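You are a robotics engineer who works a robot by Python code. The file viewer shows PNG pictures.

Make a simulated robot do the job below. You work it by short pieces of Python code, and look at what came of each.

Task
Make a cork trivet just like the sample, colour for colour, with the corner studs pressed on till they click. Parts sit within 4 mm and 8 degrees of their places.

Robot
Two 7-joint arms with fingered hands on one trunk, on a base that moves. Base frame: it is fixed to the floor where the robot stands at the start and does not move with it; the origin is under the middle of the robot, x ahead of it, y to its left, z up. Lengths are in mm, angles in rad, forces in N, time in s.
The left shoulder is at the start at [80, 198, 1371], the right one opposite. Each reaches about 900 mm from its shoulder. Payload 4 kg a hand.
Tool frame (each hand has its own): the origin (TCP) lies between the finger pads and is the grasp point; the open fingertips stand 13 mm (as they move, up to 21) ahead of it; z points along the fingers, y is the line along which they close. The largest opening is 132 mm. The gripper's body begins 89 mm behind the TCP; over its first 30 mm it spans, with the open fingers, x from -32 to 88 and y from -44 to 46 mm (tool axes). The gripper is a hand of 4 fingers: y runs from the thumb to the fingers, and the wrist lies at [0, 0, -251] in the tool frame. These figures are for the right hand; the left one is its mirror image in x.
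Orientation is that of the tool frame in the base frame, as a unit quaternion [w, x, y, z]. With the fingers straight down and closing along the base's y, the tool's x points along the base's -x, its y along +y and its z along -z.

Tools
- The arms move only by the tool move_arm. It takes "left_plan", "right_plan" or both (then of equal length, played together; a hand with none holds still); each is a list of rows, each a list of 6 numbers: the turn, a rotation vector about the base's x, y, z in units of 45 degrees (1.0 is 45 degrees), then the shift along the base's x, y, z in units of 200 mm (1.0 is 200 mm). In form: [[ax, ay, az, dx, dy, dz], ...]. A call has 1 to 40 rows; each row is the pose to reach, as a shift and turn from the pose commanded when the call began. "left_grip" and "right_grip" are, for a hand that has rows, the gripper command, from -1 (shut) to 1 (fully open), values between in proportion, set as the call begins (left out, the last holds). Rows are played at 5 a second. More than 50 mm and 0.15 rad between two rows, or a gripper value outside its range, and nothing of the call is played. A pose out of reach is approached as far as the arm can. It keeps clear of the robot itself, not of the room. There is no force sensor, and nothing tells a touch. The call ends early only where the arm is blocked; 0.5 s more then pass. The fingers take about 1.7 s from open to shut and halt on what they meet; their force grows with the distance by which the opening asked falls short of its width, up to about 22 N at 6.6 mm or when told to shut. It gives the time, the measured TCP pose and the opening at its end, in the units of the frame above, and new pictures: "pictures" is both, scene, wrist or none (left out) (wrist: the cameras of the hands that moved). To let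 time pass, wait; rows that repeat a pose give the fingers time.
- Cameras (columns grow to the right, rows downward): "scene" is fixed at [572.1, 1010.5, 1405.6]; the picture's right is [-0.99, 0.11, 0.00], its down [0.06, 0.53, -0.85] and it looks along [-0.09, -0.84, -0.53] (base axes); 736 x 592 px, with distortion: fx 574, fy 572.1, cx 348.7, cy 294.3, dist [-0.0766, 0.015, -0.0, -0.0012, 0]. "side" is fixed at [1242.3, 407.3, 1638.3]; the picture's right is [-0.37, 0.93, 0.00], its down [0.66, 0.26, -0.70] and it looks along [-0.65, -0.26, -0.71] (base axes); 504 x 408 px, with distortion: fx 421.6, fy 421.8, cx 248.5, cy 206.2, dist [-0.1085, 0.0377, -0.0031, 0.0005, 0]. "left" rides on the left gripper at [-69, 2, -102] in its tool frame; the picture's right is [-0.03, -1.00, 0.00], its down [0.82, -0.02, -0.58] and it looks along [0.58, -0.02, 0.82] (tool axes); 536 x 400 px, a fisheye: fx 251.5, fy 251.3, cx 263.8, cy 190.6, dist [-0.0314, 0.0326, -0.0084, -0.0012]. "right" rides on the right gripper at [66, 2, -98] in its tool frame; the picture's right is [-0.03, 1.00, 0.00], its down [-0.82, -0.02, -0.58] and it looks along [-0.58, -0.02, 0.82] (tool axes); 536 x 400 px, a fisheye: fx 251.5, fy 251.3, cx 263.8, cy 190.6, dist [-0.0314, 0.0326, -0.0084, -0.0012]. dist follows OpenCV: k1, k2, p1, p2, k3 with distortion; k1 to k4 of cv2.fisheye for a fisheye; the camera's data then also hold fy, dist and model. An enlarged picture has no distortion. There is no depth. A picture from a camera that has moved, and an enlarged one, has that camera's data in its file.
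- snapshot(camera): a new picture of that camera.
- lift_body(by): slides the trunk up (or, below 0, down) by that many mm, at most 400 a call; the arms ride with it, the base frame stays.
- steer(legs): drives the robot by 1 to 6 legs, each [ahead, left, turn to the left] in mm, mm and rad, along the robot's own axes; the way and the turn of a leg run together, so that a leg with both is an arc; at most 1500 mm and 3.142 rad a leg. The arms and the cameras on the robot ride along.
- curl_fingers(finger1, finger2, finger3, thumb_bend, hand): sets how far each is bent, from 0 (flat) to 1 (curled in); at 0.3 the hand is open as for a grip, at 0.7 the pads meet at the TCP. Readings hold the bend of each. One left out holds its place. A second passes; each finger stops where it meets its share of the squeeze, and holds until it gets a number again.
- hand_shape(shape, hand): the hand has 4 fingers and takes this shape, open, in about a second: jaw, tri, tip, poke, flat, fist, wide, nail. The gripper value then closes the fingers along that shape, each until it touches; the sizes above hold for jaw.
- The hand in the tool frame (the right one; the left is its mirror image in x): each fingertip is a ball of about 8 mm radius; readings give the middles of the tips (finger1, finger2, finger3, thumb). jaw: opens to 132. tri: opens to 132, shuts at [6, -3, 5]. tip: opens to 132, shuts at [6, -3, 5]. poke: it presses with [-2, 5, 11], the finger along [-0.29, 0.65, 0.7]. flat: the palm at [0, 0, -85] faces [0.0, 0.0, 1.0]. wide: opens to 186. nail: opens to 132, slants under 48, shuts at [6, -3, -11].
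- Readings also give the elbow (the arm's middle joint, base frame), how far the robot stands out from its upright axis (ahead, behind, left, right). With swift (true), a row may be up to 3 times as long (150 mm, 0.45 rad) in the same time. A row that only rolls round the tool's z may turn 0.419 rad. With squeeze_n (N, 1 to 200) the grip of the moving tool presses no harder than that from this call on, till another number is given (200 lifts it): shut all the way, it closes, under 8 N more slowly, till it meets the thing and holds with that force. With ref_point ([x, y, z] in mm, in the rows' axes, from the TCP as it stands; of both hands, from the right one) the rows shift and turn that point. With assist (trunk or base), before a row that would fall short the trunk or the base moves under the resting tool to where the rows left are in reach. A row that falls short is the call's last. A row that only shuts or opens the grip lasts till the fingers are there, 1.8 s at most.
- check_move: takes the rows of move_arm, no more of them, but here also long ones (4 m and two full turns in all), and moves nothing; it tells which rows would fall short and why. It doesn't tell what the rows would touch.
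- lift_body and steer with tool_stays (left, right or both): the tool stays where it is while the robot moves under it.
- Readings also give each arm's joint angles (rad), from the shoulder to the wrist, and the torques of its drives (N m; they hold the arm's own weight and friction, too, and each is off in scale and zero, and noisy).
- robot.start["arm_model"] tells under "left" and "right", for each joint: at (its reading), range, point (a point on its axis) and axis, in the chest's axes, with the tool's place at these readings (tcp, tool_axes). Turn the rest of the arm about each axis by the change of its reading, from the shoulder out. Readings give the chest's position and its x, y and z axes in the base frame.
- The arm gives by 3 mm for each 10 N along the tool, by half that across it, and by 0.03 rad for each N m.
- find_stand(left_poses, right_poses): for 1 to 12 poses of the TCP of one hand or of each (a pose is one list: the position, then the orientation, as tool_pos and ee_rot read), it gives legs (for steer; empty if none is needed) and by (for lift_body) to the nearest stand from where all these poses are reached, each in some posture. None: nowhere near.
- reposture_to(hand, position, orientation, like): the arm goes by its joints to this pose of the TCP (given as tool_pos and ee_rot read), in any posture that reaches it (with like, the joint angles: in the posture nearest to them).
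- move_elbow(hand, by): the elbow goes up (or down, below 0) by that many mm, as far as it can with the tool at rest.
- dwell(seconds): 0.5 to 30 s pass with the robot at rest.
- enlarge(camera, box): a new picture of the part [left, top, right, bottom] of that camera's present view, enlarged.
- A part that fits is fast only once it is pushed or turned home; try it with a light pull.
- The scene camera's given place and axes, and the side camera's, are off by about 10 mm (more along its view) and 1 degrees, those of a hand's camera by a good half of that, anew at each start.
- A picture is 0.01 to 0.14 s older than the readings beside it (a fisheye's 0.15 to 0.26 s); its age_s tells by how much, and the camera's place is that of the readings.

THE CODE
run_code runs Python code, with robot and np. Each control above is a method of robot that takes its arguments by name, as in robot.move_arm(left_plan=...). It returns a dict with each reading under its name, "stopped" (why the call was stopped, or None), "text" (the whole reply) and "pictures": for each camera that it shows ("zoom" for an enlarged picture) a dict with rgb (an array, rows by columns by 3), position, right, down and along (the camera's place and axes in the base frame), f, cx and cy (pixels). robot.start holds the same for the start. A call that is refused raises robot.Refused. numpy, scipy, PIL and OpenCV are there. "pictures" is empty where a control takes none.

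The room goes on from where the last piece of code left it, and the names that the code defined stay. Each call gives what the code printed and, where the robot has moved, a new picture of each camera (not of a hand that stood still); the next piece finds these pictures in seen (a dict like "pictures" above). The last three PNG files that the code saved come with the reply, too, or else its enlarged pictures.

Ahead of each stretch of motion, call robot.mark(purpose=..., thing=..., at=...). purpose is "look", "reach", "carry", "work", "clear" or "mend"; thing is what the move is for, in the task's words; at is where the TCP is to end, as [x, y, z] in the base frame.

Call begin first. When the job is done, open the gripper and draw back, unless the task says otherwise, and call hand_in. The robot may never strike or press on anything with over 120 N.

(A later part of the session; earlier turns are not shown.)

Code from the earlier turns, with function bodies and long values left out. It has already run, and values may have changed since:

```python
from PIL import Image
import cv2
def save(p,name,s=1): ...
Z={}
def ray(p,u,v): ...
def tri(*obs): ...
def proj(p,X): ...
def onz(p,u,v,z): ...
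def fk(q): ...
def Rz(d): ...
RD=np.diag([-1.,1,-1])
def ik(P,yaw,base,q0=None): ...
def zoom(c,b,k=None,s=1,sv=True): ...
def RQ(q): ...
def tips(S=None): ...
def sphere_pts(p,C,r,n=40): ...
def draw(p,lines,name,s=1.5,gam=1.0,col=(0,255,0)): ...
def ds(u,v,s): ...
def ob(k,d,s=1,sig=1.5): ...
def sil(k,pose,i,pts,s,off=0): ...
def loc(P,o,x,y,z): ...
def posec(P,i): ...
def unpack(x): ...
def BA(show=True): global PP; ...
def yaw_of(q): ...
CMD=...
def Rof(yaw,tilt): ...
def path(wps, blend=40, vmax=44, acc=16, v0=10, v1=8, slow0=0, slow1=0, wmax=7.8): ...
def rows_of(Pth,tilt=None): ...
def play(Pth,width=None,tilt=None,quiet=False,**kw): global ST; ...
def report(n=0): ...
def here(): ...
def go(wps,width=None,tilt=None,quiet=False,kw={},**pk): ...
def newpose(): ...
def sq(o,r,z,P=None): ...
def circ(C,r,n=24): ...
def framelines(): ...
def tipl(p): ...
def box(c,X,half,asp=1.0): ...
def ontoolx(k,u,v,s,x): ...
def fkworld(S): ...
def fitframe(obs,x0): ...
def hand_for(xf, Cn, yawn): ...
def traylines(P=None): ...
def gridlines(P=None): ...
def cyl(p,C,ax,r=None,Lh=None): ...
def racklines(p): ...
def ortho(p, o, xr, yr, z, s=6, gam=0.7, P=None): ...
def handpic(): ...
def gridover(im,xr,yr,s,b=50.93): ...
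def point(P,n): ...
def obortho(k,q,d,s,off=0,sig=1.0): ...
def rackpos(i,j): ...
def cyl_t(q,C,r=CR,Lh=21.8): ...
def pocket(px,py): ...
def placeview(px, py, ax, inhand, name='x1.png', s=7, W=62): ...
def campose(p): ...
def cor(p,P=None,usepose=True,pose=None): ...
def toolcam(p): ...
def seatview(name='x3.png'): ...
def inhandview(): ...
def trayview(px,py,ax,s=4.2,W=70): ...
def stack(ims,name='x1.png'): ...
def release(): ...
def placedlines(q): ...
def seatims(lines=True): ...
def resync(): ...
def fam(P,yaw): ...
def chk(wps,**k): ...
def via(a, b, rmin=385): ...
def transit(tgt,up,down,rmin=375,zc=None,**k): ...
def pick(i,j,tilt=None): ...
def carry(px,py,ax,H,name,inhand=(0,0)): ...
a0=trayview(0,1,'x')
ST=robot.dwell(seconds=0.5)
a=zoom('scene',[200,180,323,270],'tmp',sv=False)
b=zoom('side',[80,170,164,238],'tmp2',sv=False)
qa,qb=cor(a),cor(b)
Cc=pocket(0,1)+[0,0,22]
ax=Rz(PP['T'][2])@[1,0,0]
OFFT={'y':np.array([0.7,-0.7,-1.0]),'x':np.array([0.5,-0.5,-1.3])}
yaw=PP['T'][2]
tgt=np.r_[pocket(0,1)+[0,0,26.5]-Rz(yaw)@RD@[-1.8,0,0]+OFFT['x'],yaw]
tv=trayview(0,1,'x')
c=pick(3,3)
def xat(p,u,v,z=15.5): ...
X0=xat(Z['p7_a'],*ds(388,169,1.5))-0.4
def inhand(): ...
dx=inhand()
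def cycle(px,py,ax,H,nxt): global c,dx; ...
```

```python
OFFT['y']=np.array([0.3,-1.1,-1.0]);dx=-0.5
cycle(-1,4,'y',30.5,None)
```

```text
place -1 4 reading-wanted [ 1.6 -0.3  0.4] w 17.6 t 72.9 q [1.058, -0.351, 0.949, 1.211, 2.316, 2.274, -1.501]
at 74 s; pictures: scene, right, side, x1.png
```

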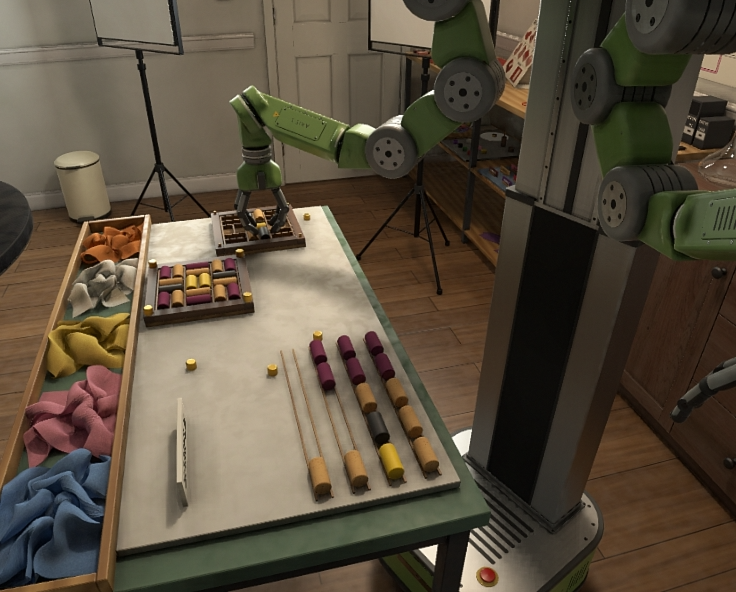

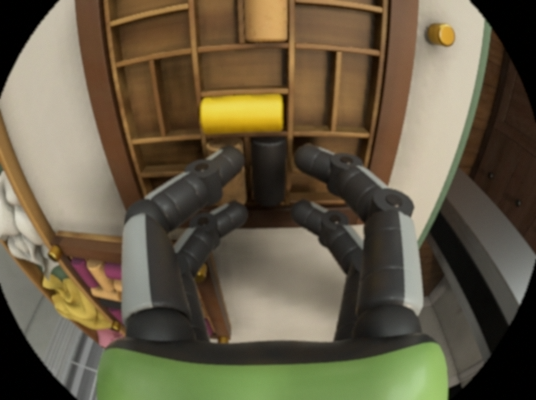

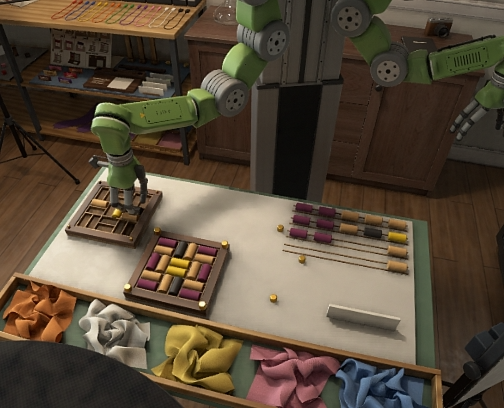

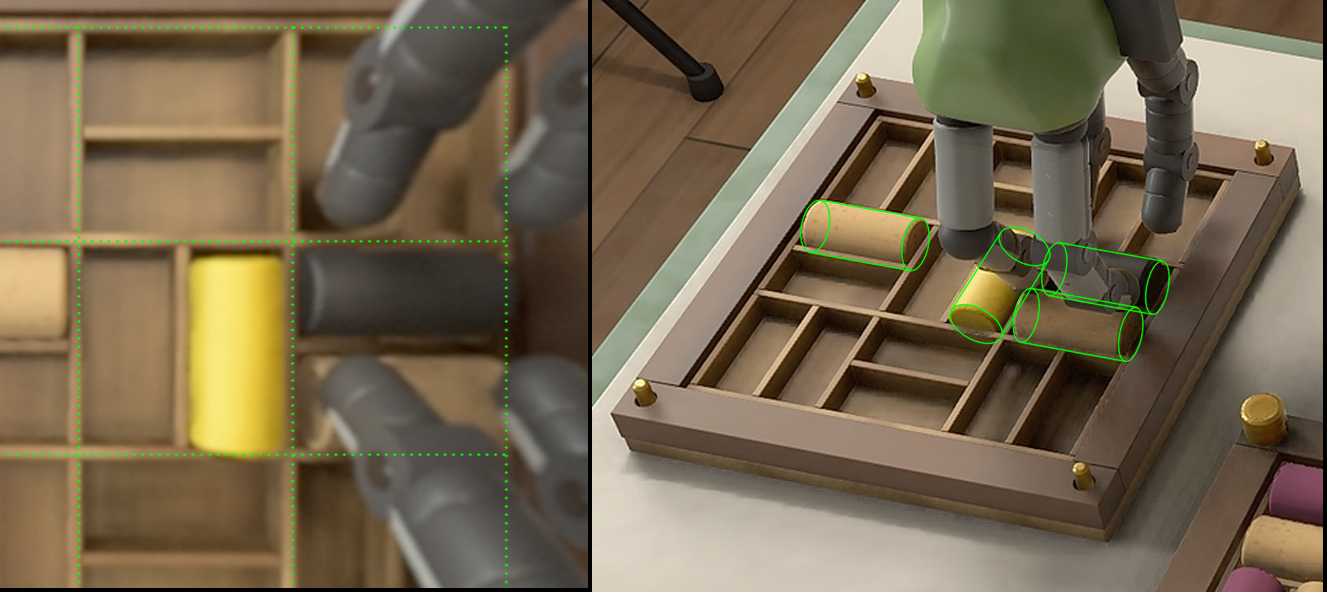

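```python
OFFT['y']=np.array([0.1,-1.3,-1.0]);OFFR=np.array([0.1,0.4,-0.1])
c=pick(1,3);dx=inhand();ih=inhandview();stack([ih],'x0.png')
if abs(dx)>2: raise SystemExit('look first')
cycle(1,-4,'y',30.5,(2,0))
```

```text
pick 1 3 reading-wanted [-1.1  3.7 -1. ] w 18.9 tips [ 15.8  16.5 -15.4 -17.3] q [-0.682, 0.124, 0.426, 1.222, 2.351, 2.215, 0.295]
   in hand dx 2.7 (edge 8, row 67)
Traceback (most recent call last):
  File "code43", line 4, in <module>
    if abs(dx)>2: raise SystemExit('look first')
                  ^^^^^^^^^^^^^^^^^^^^^^^^^^^^^^
SystemExit: look first
at 80 s; pictures: scene, right, side, x0.png
```

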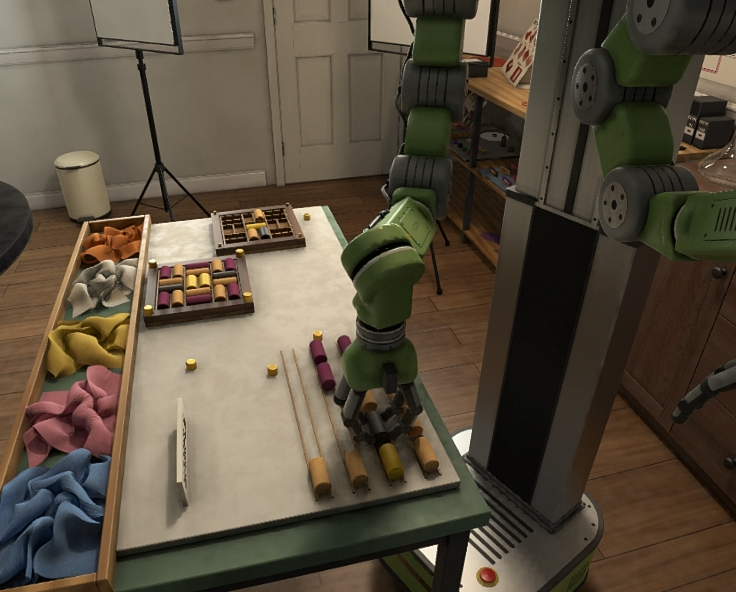

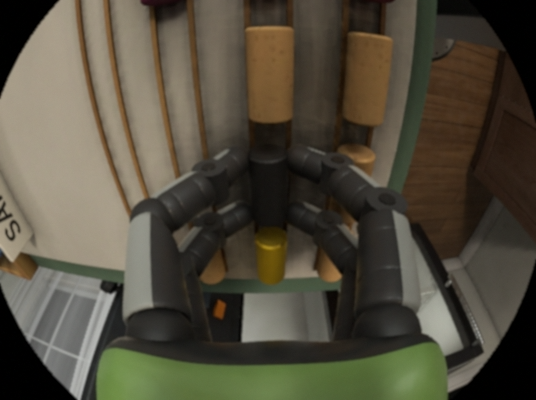

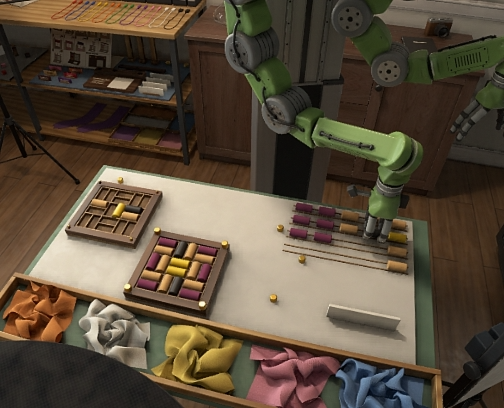

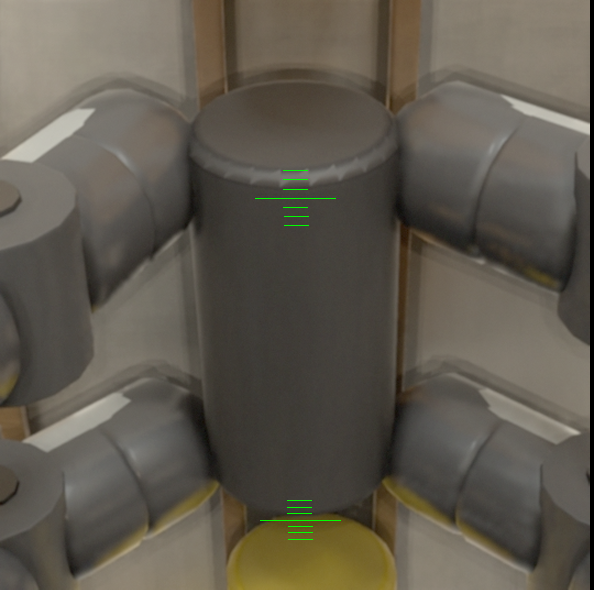

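```python
dx=1.2;OFFR=np.array([0.2,0.2,-0.1])
cycle(1,-4,'y',30.5,(2,0))
```

```text
place 1 -4 reading-wanted [-0.4 -0.5 -0.4] w 19.0 t 85.5 q [1.196, 0.038, 0.763, 0.953, 2.374, 2.185, -1.581]
pick 2 0 reading-wanted [1.1 1.2 0.2] w 17.6 tips [ 17.9  16.9 -16.1 -16.4] q [-0.274, -0.339, 0.623, 1.538, 2.3, 2.302, -0.168]
   in hand dx 0.8 (edge 14, row 84)
at 92 s; pictures: scene, right, side, x1.png
```

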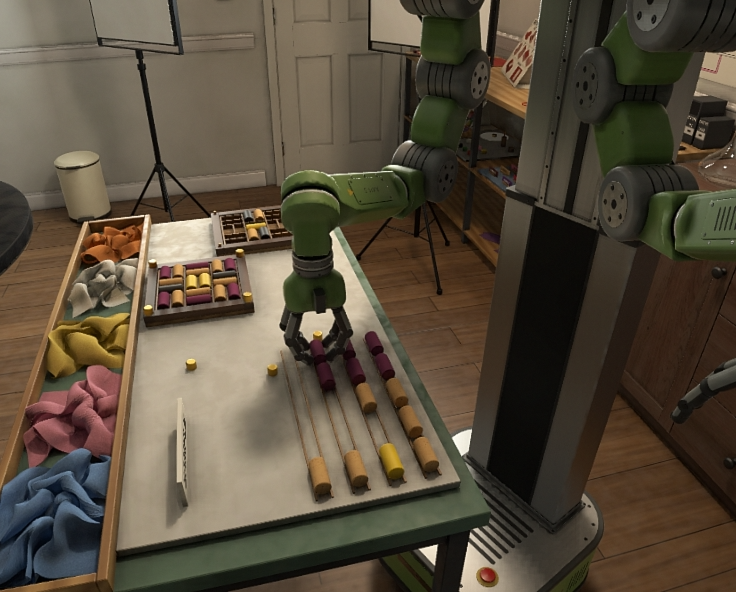

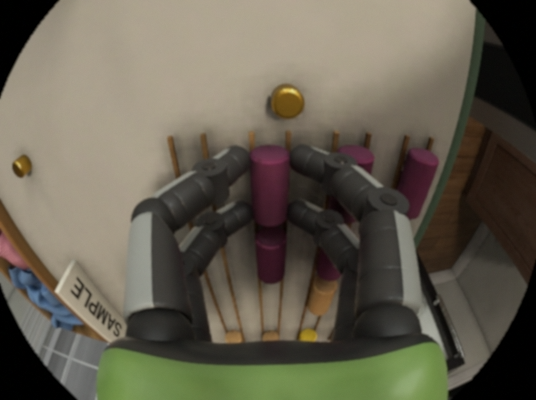

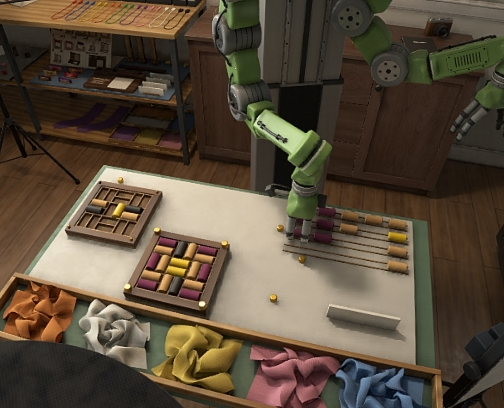

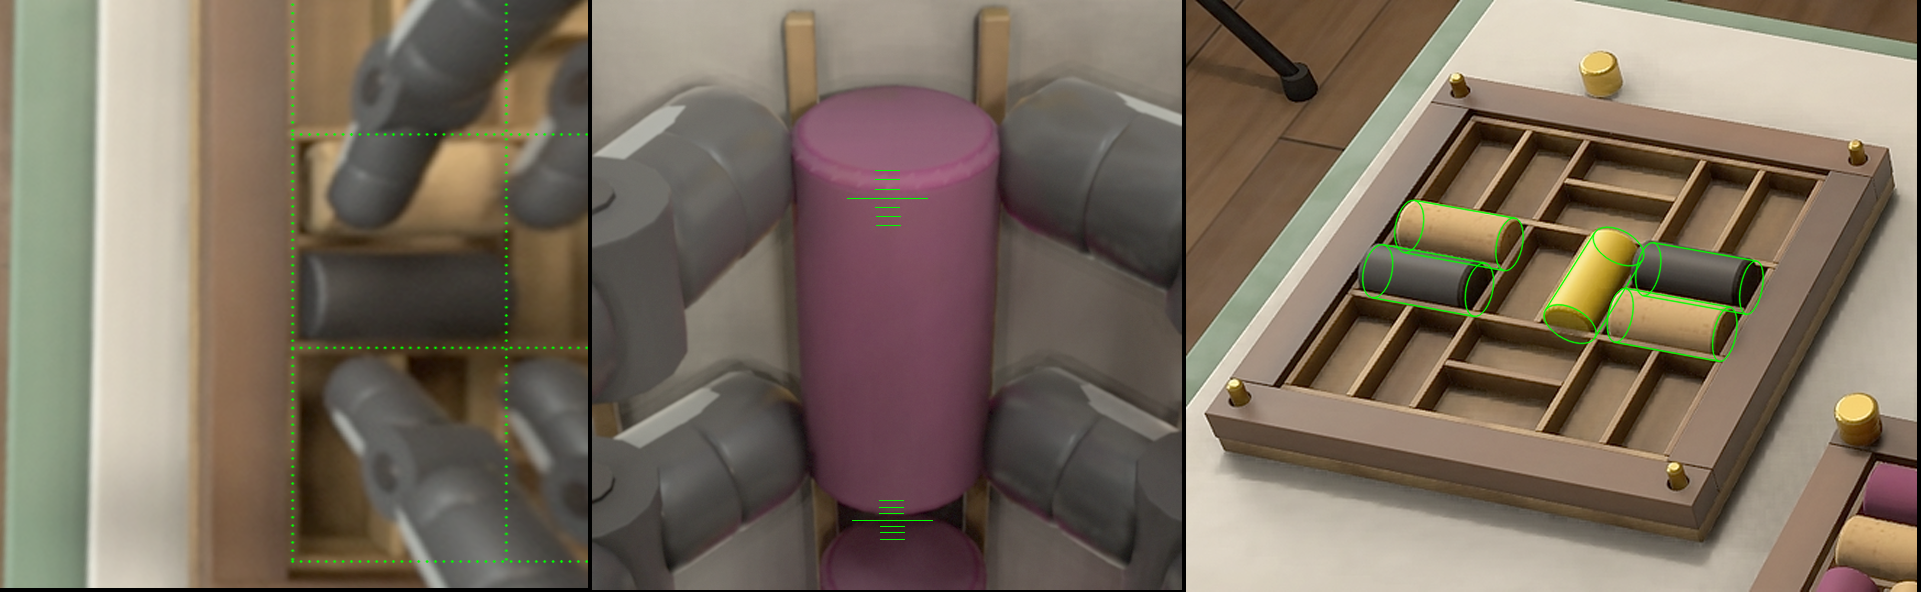

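```python
import shutil
cycle(5,0,'y',23.8,(2,1));shutil.copy('x1.png','x0.png')
cycle(-5,0,'y',23.8,(1,0))
```

```text
place 5 0 reading-wanted [-0.7  0.  -1.3] w 17.6 t 96.5 q [1.038, 0.075, 0.7, 0.96, 2.389, 2.157, -1.408]
pick 2 1 reading-wanted [0.  1.3 0.1] w 17.9 tips [ 15.9  16.  -17.8 -17.8] q [-0.403, -0.164, 0.541, 1.443, 2.309, 2.293, -0.033]
   in hand dx 0.8 (edge 12, row 84)
place -5 0 reading-wanted [ 0.2 -2.2 -0.5] w 18.0 t 107.1 q [1.257, -0.332, 0.894, 1.236, 2.334, 2.251, -1.684]
pick 1 0 reading-wanted [ 0.2  1.8 -0.8] w 18.7 tips [ 17.7  16.9 -15.9 -15.3] q [-0.377, -0.414, 0.552, 1.702, 2.285, 2.325, -0.082]
   in hand dx 1.4 (edge 14, row 79)
at 114 s; pictures: scene, right, side, x0.png, x1.png
```

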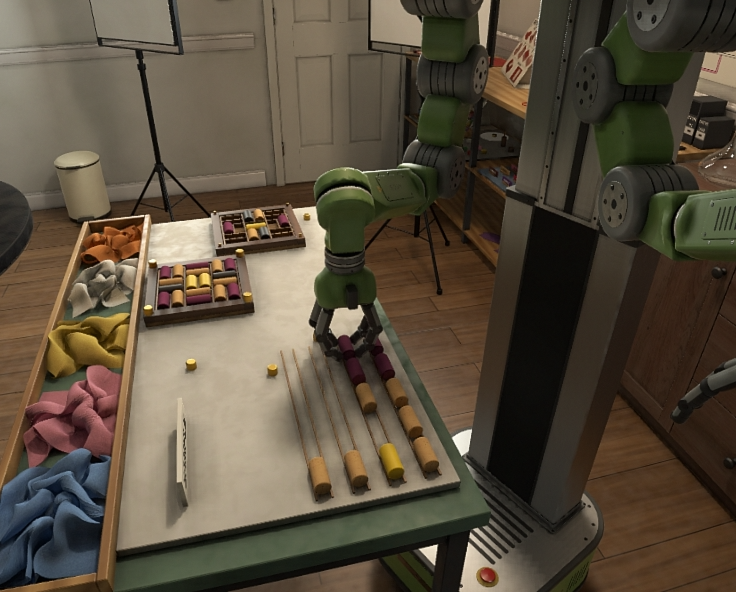

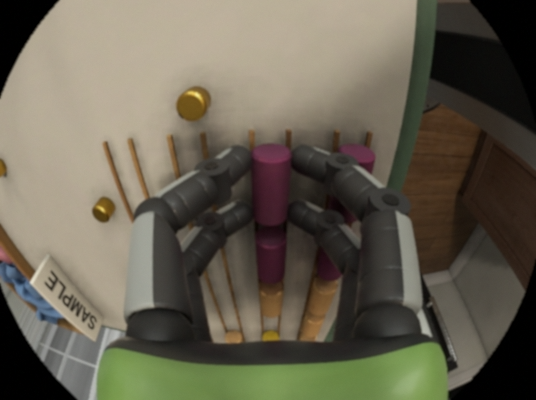

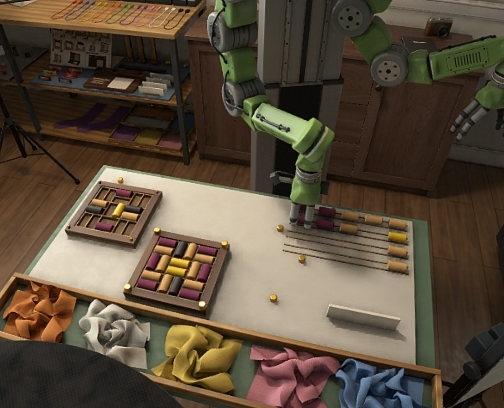

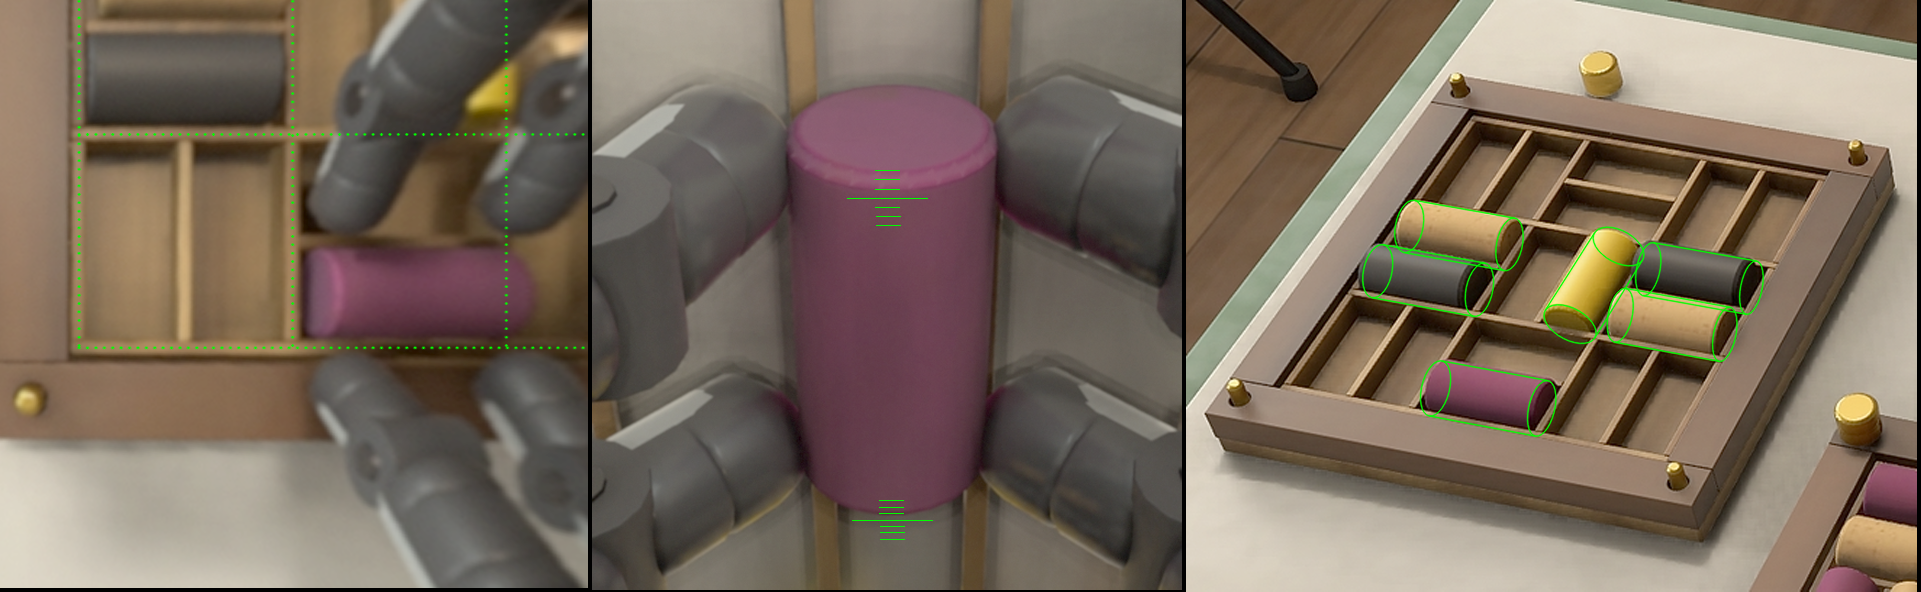

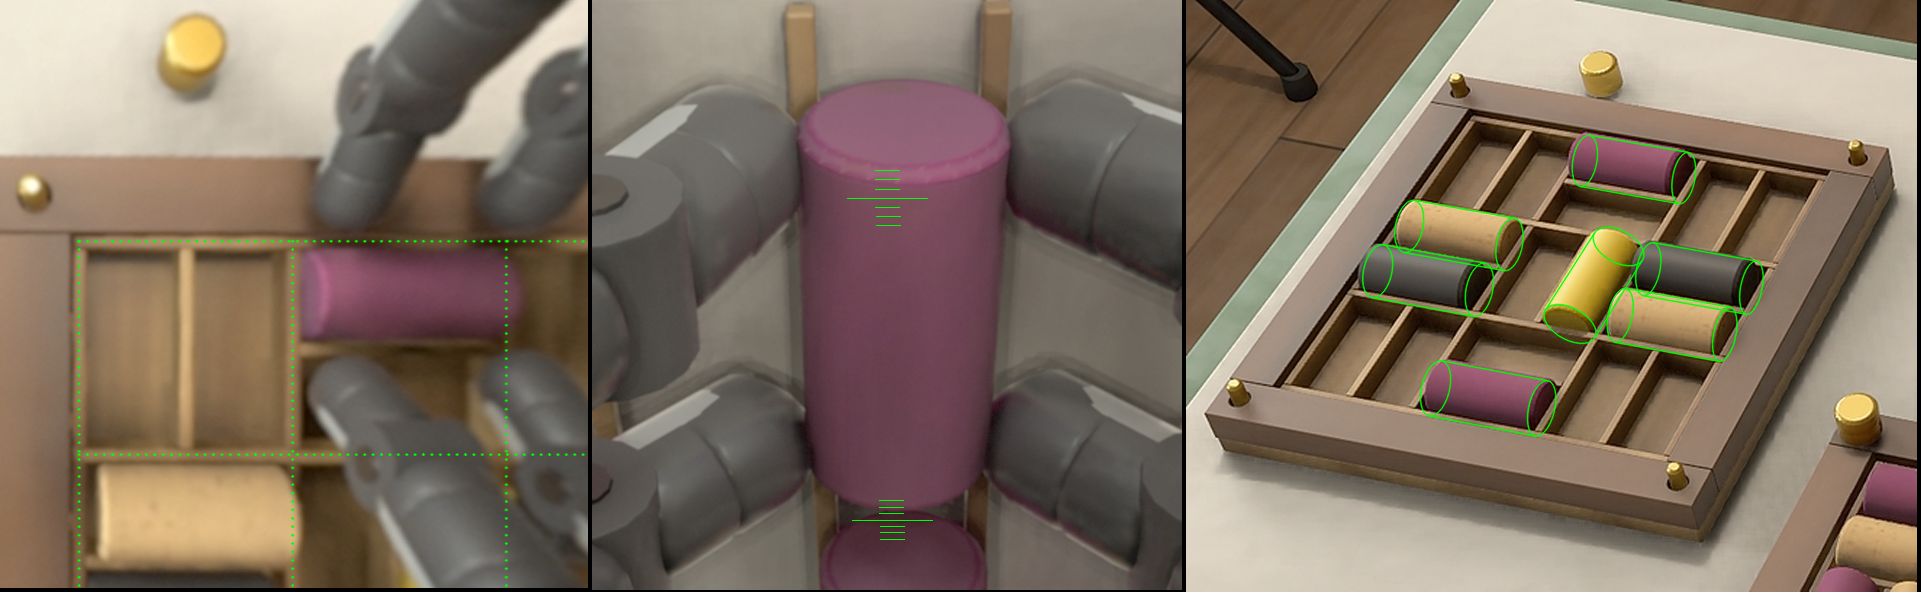

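```python
OFFR=np.array([-0.2,-0.5,-0.2]);OFFT['x']=np.array([0.0,-0.7,-1.1])
cycle(4,-5,'x',23.8,(1,1));shutil.copy('x1.png','x0.png')
cycle(-4,-5,'x',23.8,(0,0))
```

```text
place 4 -5 reading-wanted [ 1.4 -0.6 -2.5] w 18.2 t 118.8 q [1.157, 0.332, 0.346, 1.072, 2.382, 2.171, 0.04]
pick 1 1 reading-wanted [ 0.1 -0.5  0.1] w 18.0 tips [ 17.3  17.5 -16.7 -16. ] q [-0.506, -0.239, 0.492, 1.593, 2.267, 2.342, 0.033]
   in hand dx -0.6 (edge 13, row 96)
place -4 -5 reading-wanted [ 0.3  0.8 -0.2] w 18.4 t 130.7 q [1.326, 0.04, 0.494, 1.302, 2.286, 2.323, -0.232]
pick 0 0 reading-wanted [-0.5  0.7 -0.5] w 19.6 tips [ 16.9  15.3 -18.  -17.4] q [-0.504, -0.49, 0.515, 1.815, 2.276, 2.332, 0.038]
   in hand dx 1.0 (edge 13, row 82)
at 138 s; pictures: scene, right, side, x0.png, x1.png
```

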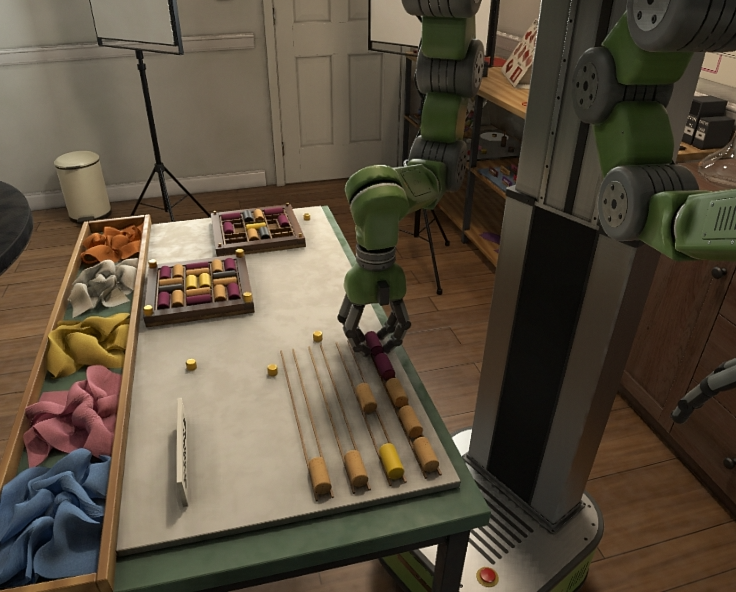

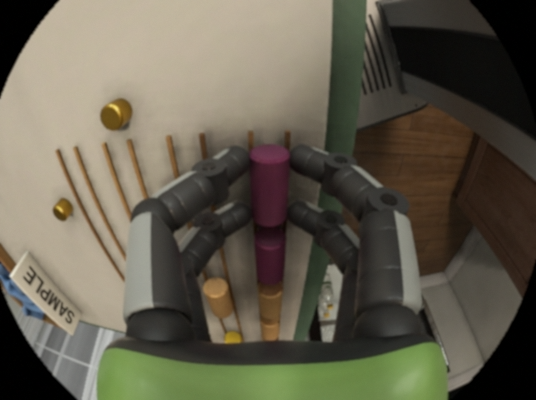

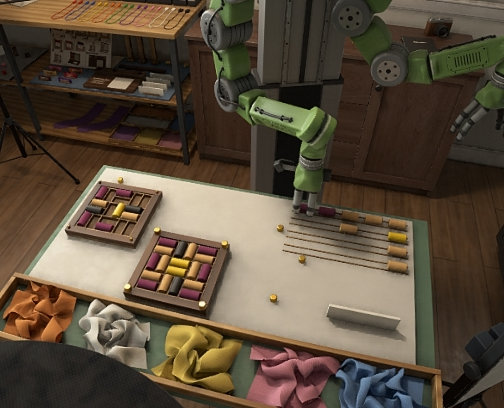

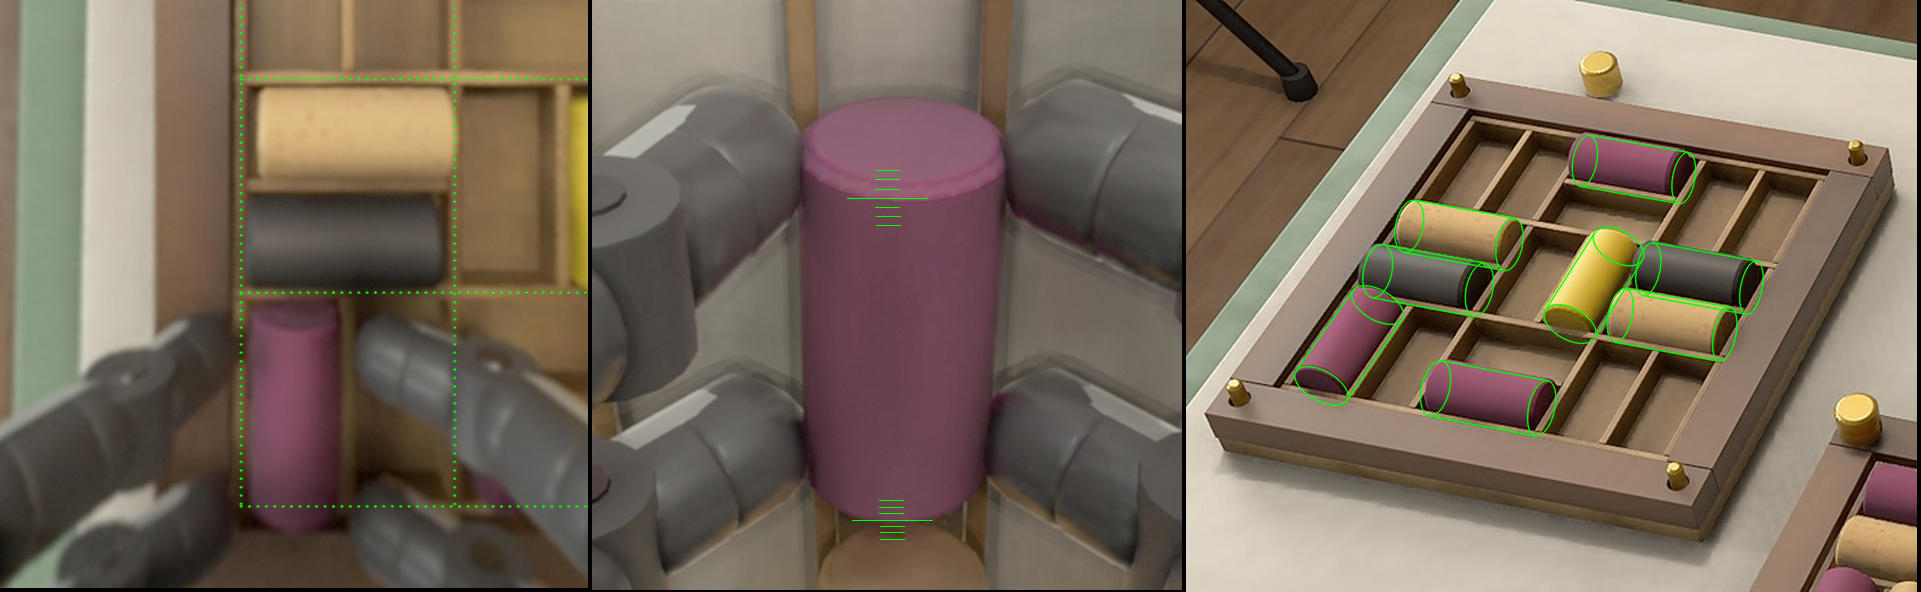

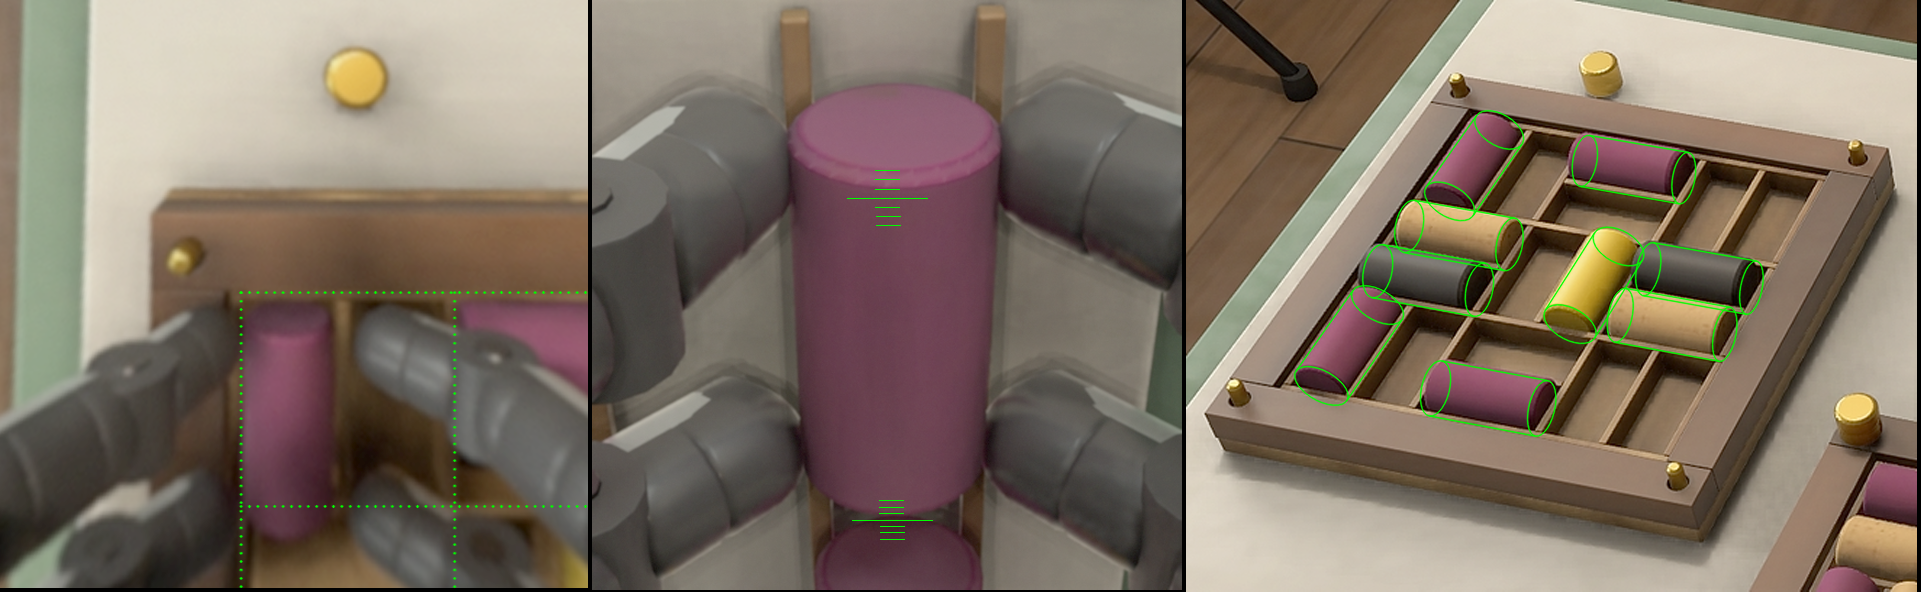

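```python
OFFT['x']=np.array([0.0,-1.0,-0.5])
cycle(4,5,'x',23.8,(0,1));shutil.copy('x1.png','x0.png')
cycle(-4,5,'x',23.8,(1,2))
```

```text
place 4 5 reading-wanted [-0.7  0.8 -0.8] w 19.6 t 142.3 q [0.937, 0.021, 0.456, 1.382, 2.26, 2.36, 0.131]
pick 0 1 reading-wanted [-1.4  0.6 -0.3] w 18.8 tips [ 15.6  16.2 -16.9 -16.5] q [-0.625, -0.307, 0.464, 1.698, 2.257, 2.363, 0.14]
   in hand dx -0.1 (edge 14, row 92)
place -4 5 reading-wanted [-1.1 -1.2  1. ] w 18.7 t 153.7 q [1.101, -0.281, 0.546, 1.637, 2.199, 2.443, -0.091]
pick 1 2 reading-wanted [-1.   1.   0.8] w 17.2 tips [ 16.8  16.2 -16.6 -15.8] q [-0.604, -0.035, 0.393, 1.475, 2.292, 2.314, 0.154]
   in hand dx 0.4 (edge 16, row 88)
at 161 s; pictures: scene, right, side, x0.png, x1.png
```

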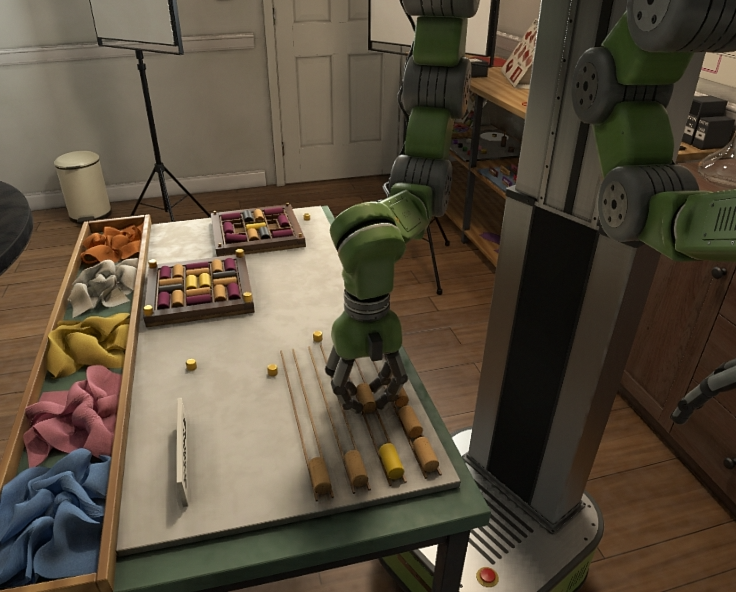

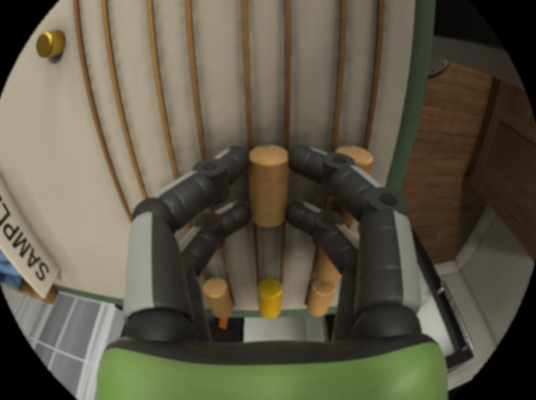

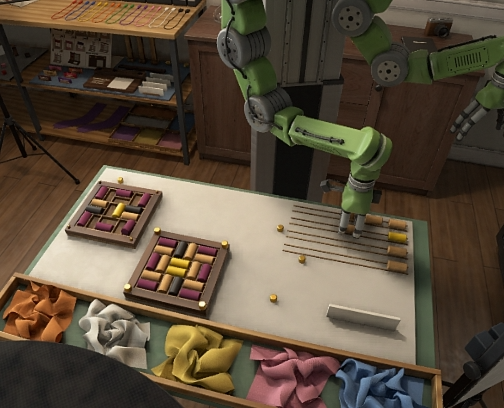

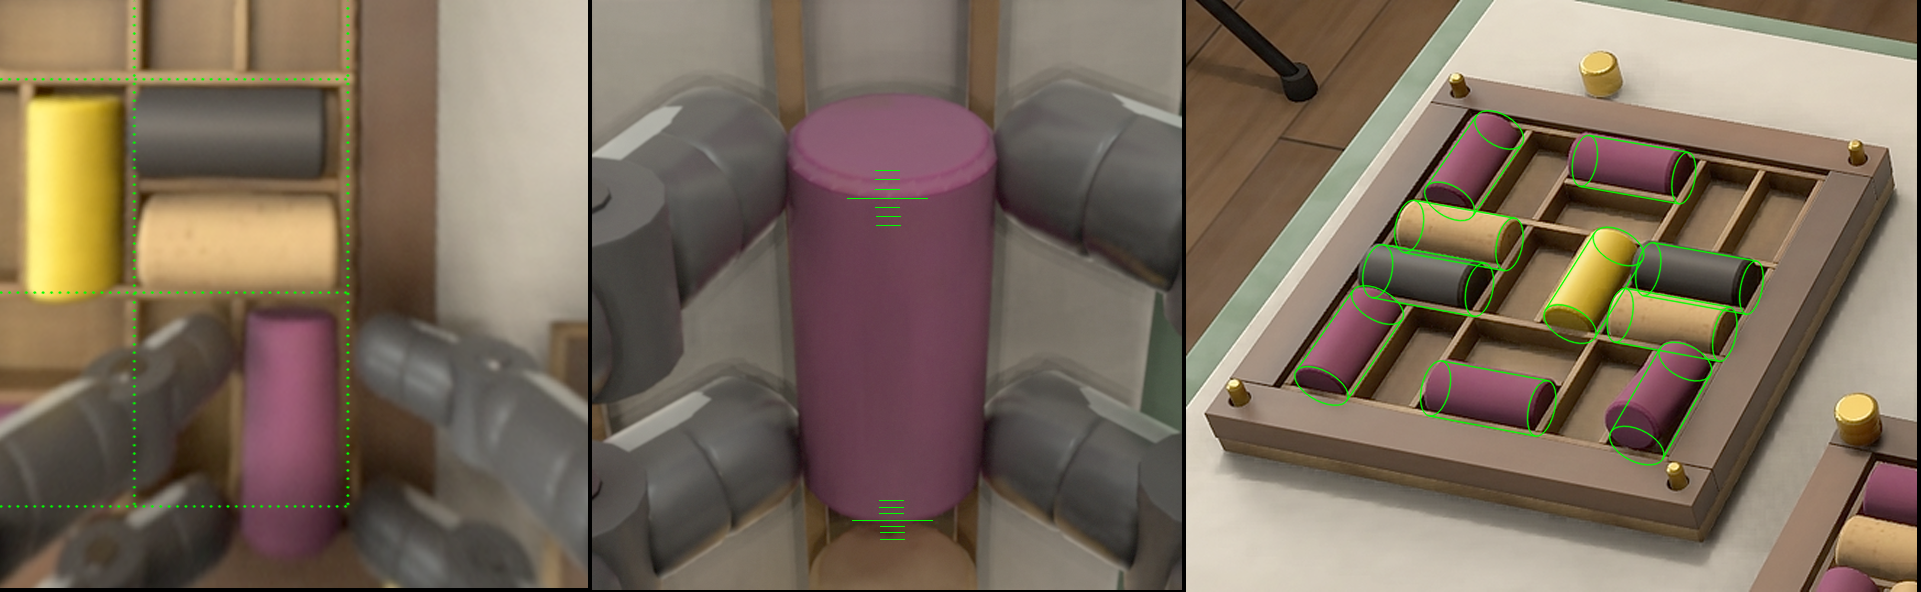

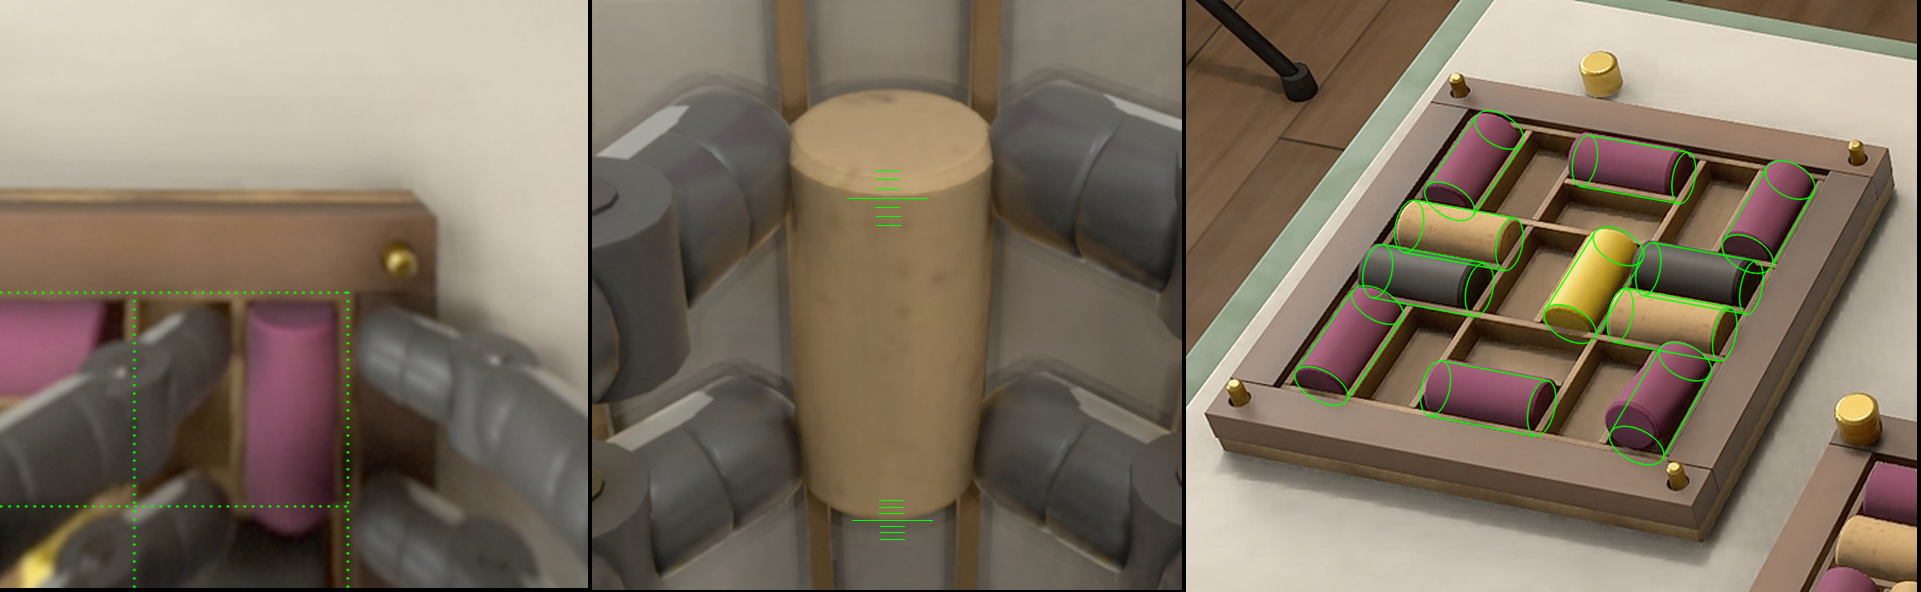

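```python
Cq=pocket(4,5)+[0,0,12]
a=zoom('scene',box('scene',Cq,50,1.24),'tl_sc',sv=False);b=zoom('side',box('side',Cq,34,1.24),'tl_sd',sv=False)
def tiltc(q,dx,dz,ang):
    ax=Rz(PP['T'][2])@[np.cos(ang),0,np.sin(ang)];return cyl(q,pocket(4,5)+Rz(PP['T'][2])@[dx,0,dz],ax,10.4,21.6)
qa,qb=cor(a),cor(b)
ia=draw(qa,[],None,2.4,0.6);ib=draw(qb,[],None,3.2,0.6)
ja=draw(qa,tiltc(qa,3.5,15,0.22),None,2.4,0.6);jb=draw(qb,tiltc(qb,3.5,15,0.22),None,3.2,0.6)
def cen(im,w=700,h=480): H,W=im.shape[:2];return im[H//2-h//2:H//2+h//2,W//2-w//2:W//2+w//2]
Image.fromarray(np.vstack([np.hstack([cen(ia),cen(ib)]),np.hstack([cen(ja),cen(jb)])])).save('x1.png')
```

```text
at 161 s; pictures: x1.png
```

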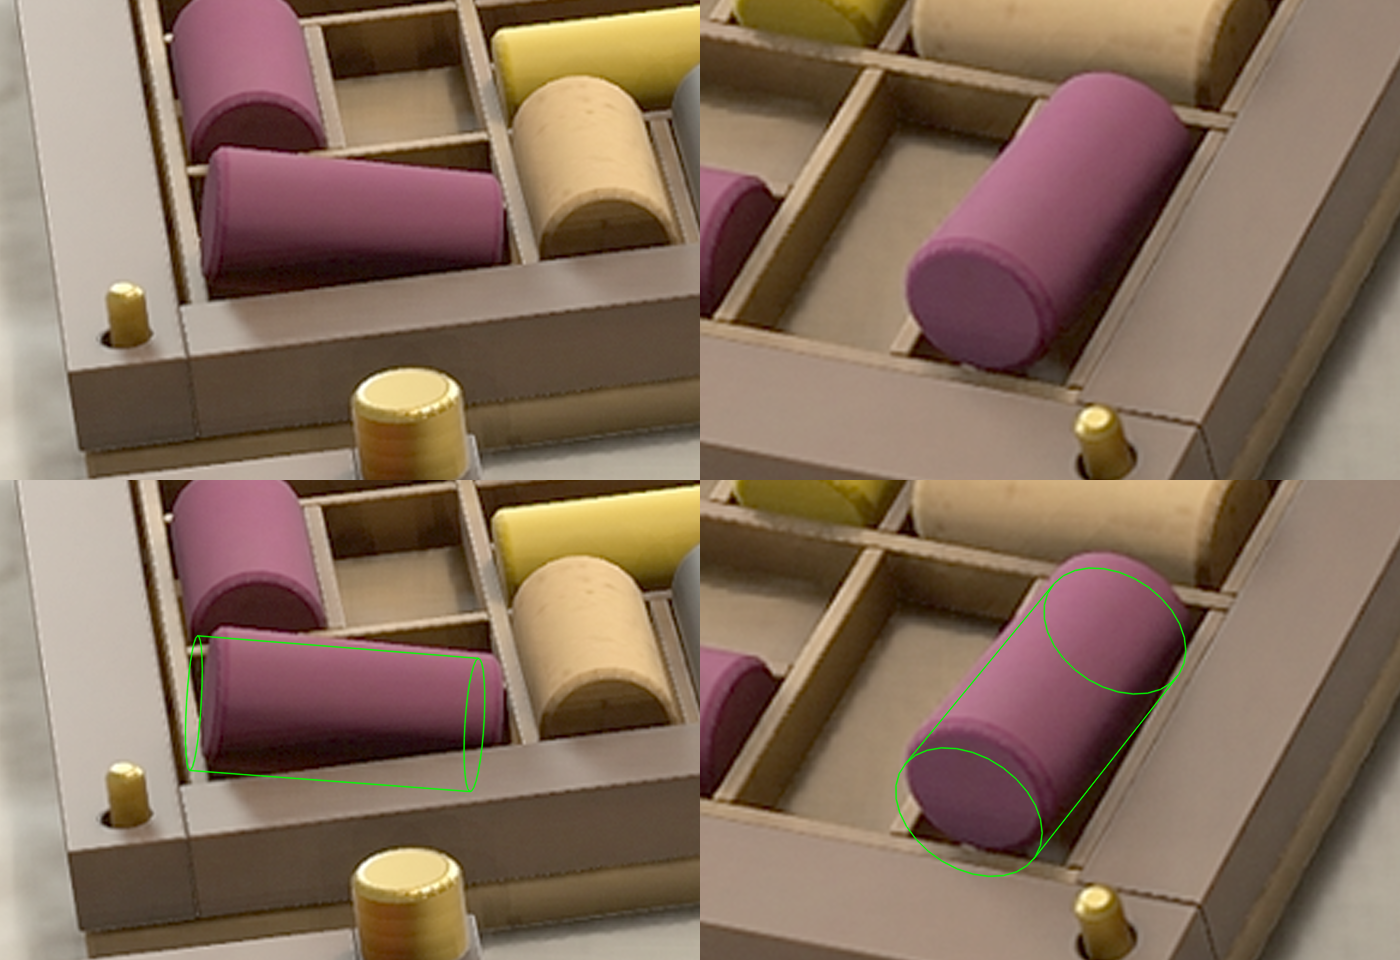

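```python
OFFT['x']=np.array([-0.2,-1.0,-0.8])
carry(4,-3,'x',30.5,c,(dx,0));release();tv=trayview(4,-3,'x')
yaw=PP['T'][2];th_=np.array([18,-21.2,5.3])
def tcp_for_ball(x,y,H): return np.r_[loc(PP,'T',x,y,PP['hp'][0]+H)-Rz(yaw)@RD@th_+OFFT['x'],yaw]
A=tcp_for_ball(85,63.6,25);Bp=tcp_for_ball(76.8,63.6,25);h=here()
robot.mark(purpose='mend',thing='purple cork',at=[float(v) for v in Bp[:3]])
P1=path([[h[0],h[1],900,yaw],[A[0],A[1],900,yaw],A],blend=[(20,50),(50,16)],vmax=40,acc=14,v0=12,v1=5)
back=tcp_for_ball(82,63.6,28)
play(np.vstack([P1,[A+(Bp-A)*f for f in (0.35,0.7,1,1)],back]))
stack([tv]+seatims())
```

```text
place 4 -3 reading-wanted [-1.5  0.9 -1.2] w 17.3 t 166.0 q [1.117, 0.265, 0.351, 1.189, 2.32, 2.267, 0.012]
t 169.9 rows 11 pos [743.0, -98.7, 874.9] err [-0.1  1.5  0.9] rot err mrad [-2. -0.  4.] w 26.6 stopped None
   tips [[18.1, 21.2, 6.9], [-18.8, 21.7, 5.7], [-18.3, -20.9, 5.3], [18.0, -21.6, 4.1]] q [0.841, 0.164, 0.372, 1.311, 2.269, 2.344, 0.239]
at 170 s; pictures: scene, right, side
```

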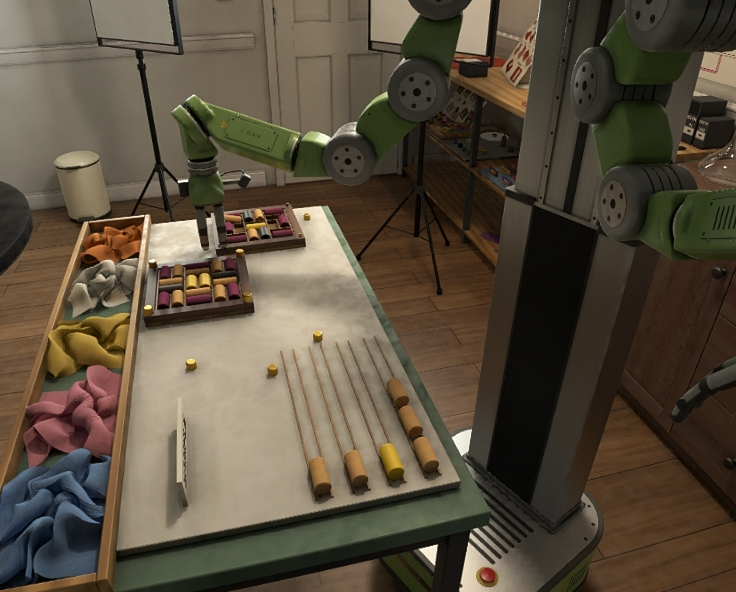

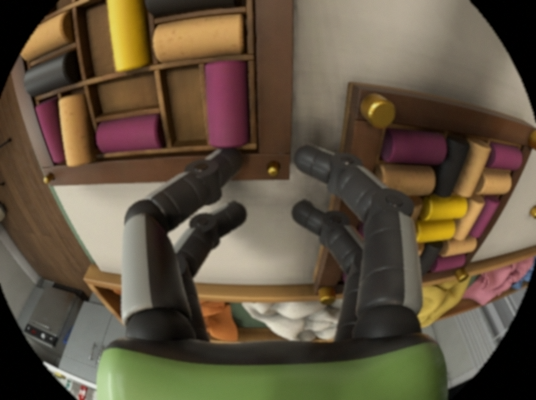

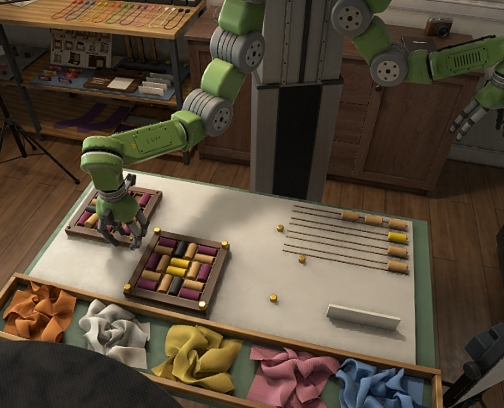

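```python
stack(seatims(),'x2.png')
a=zoom('right',[25,30,275,200],'tmp3',sv=False);stack([tv,draw(a,[],None,1.5,0.7)],'x3.png')
```

```text
at 170 s; pictures: x2.png, x3.png
```

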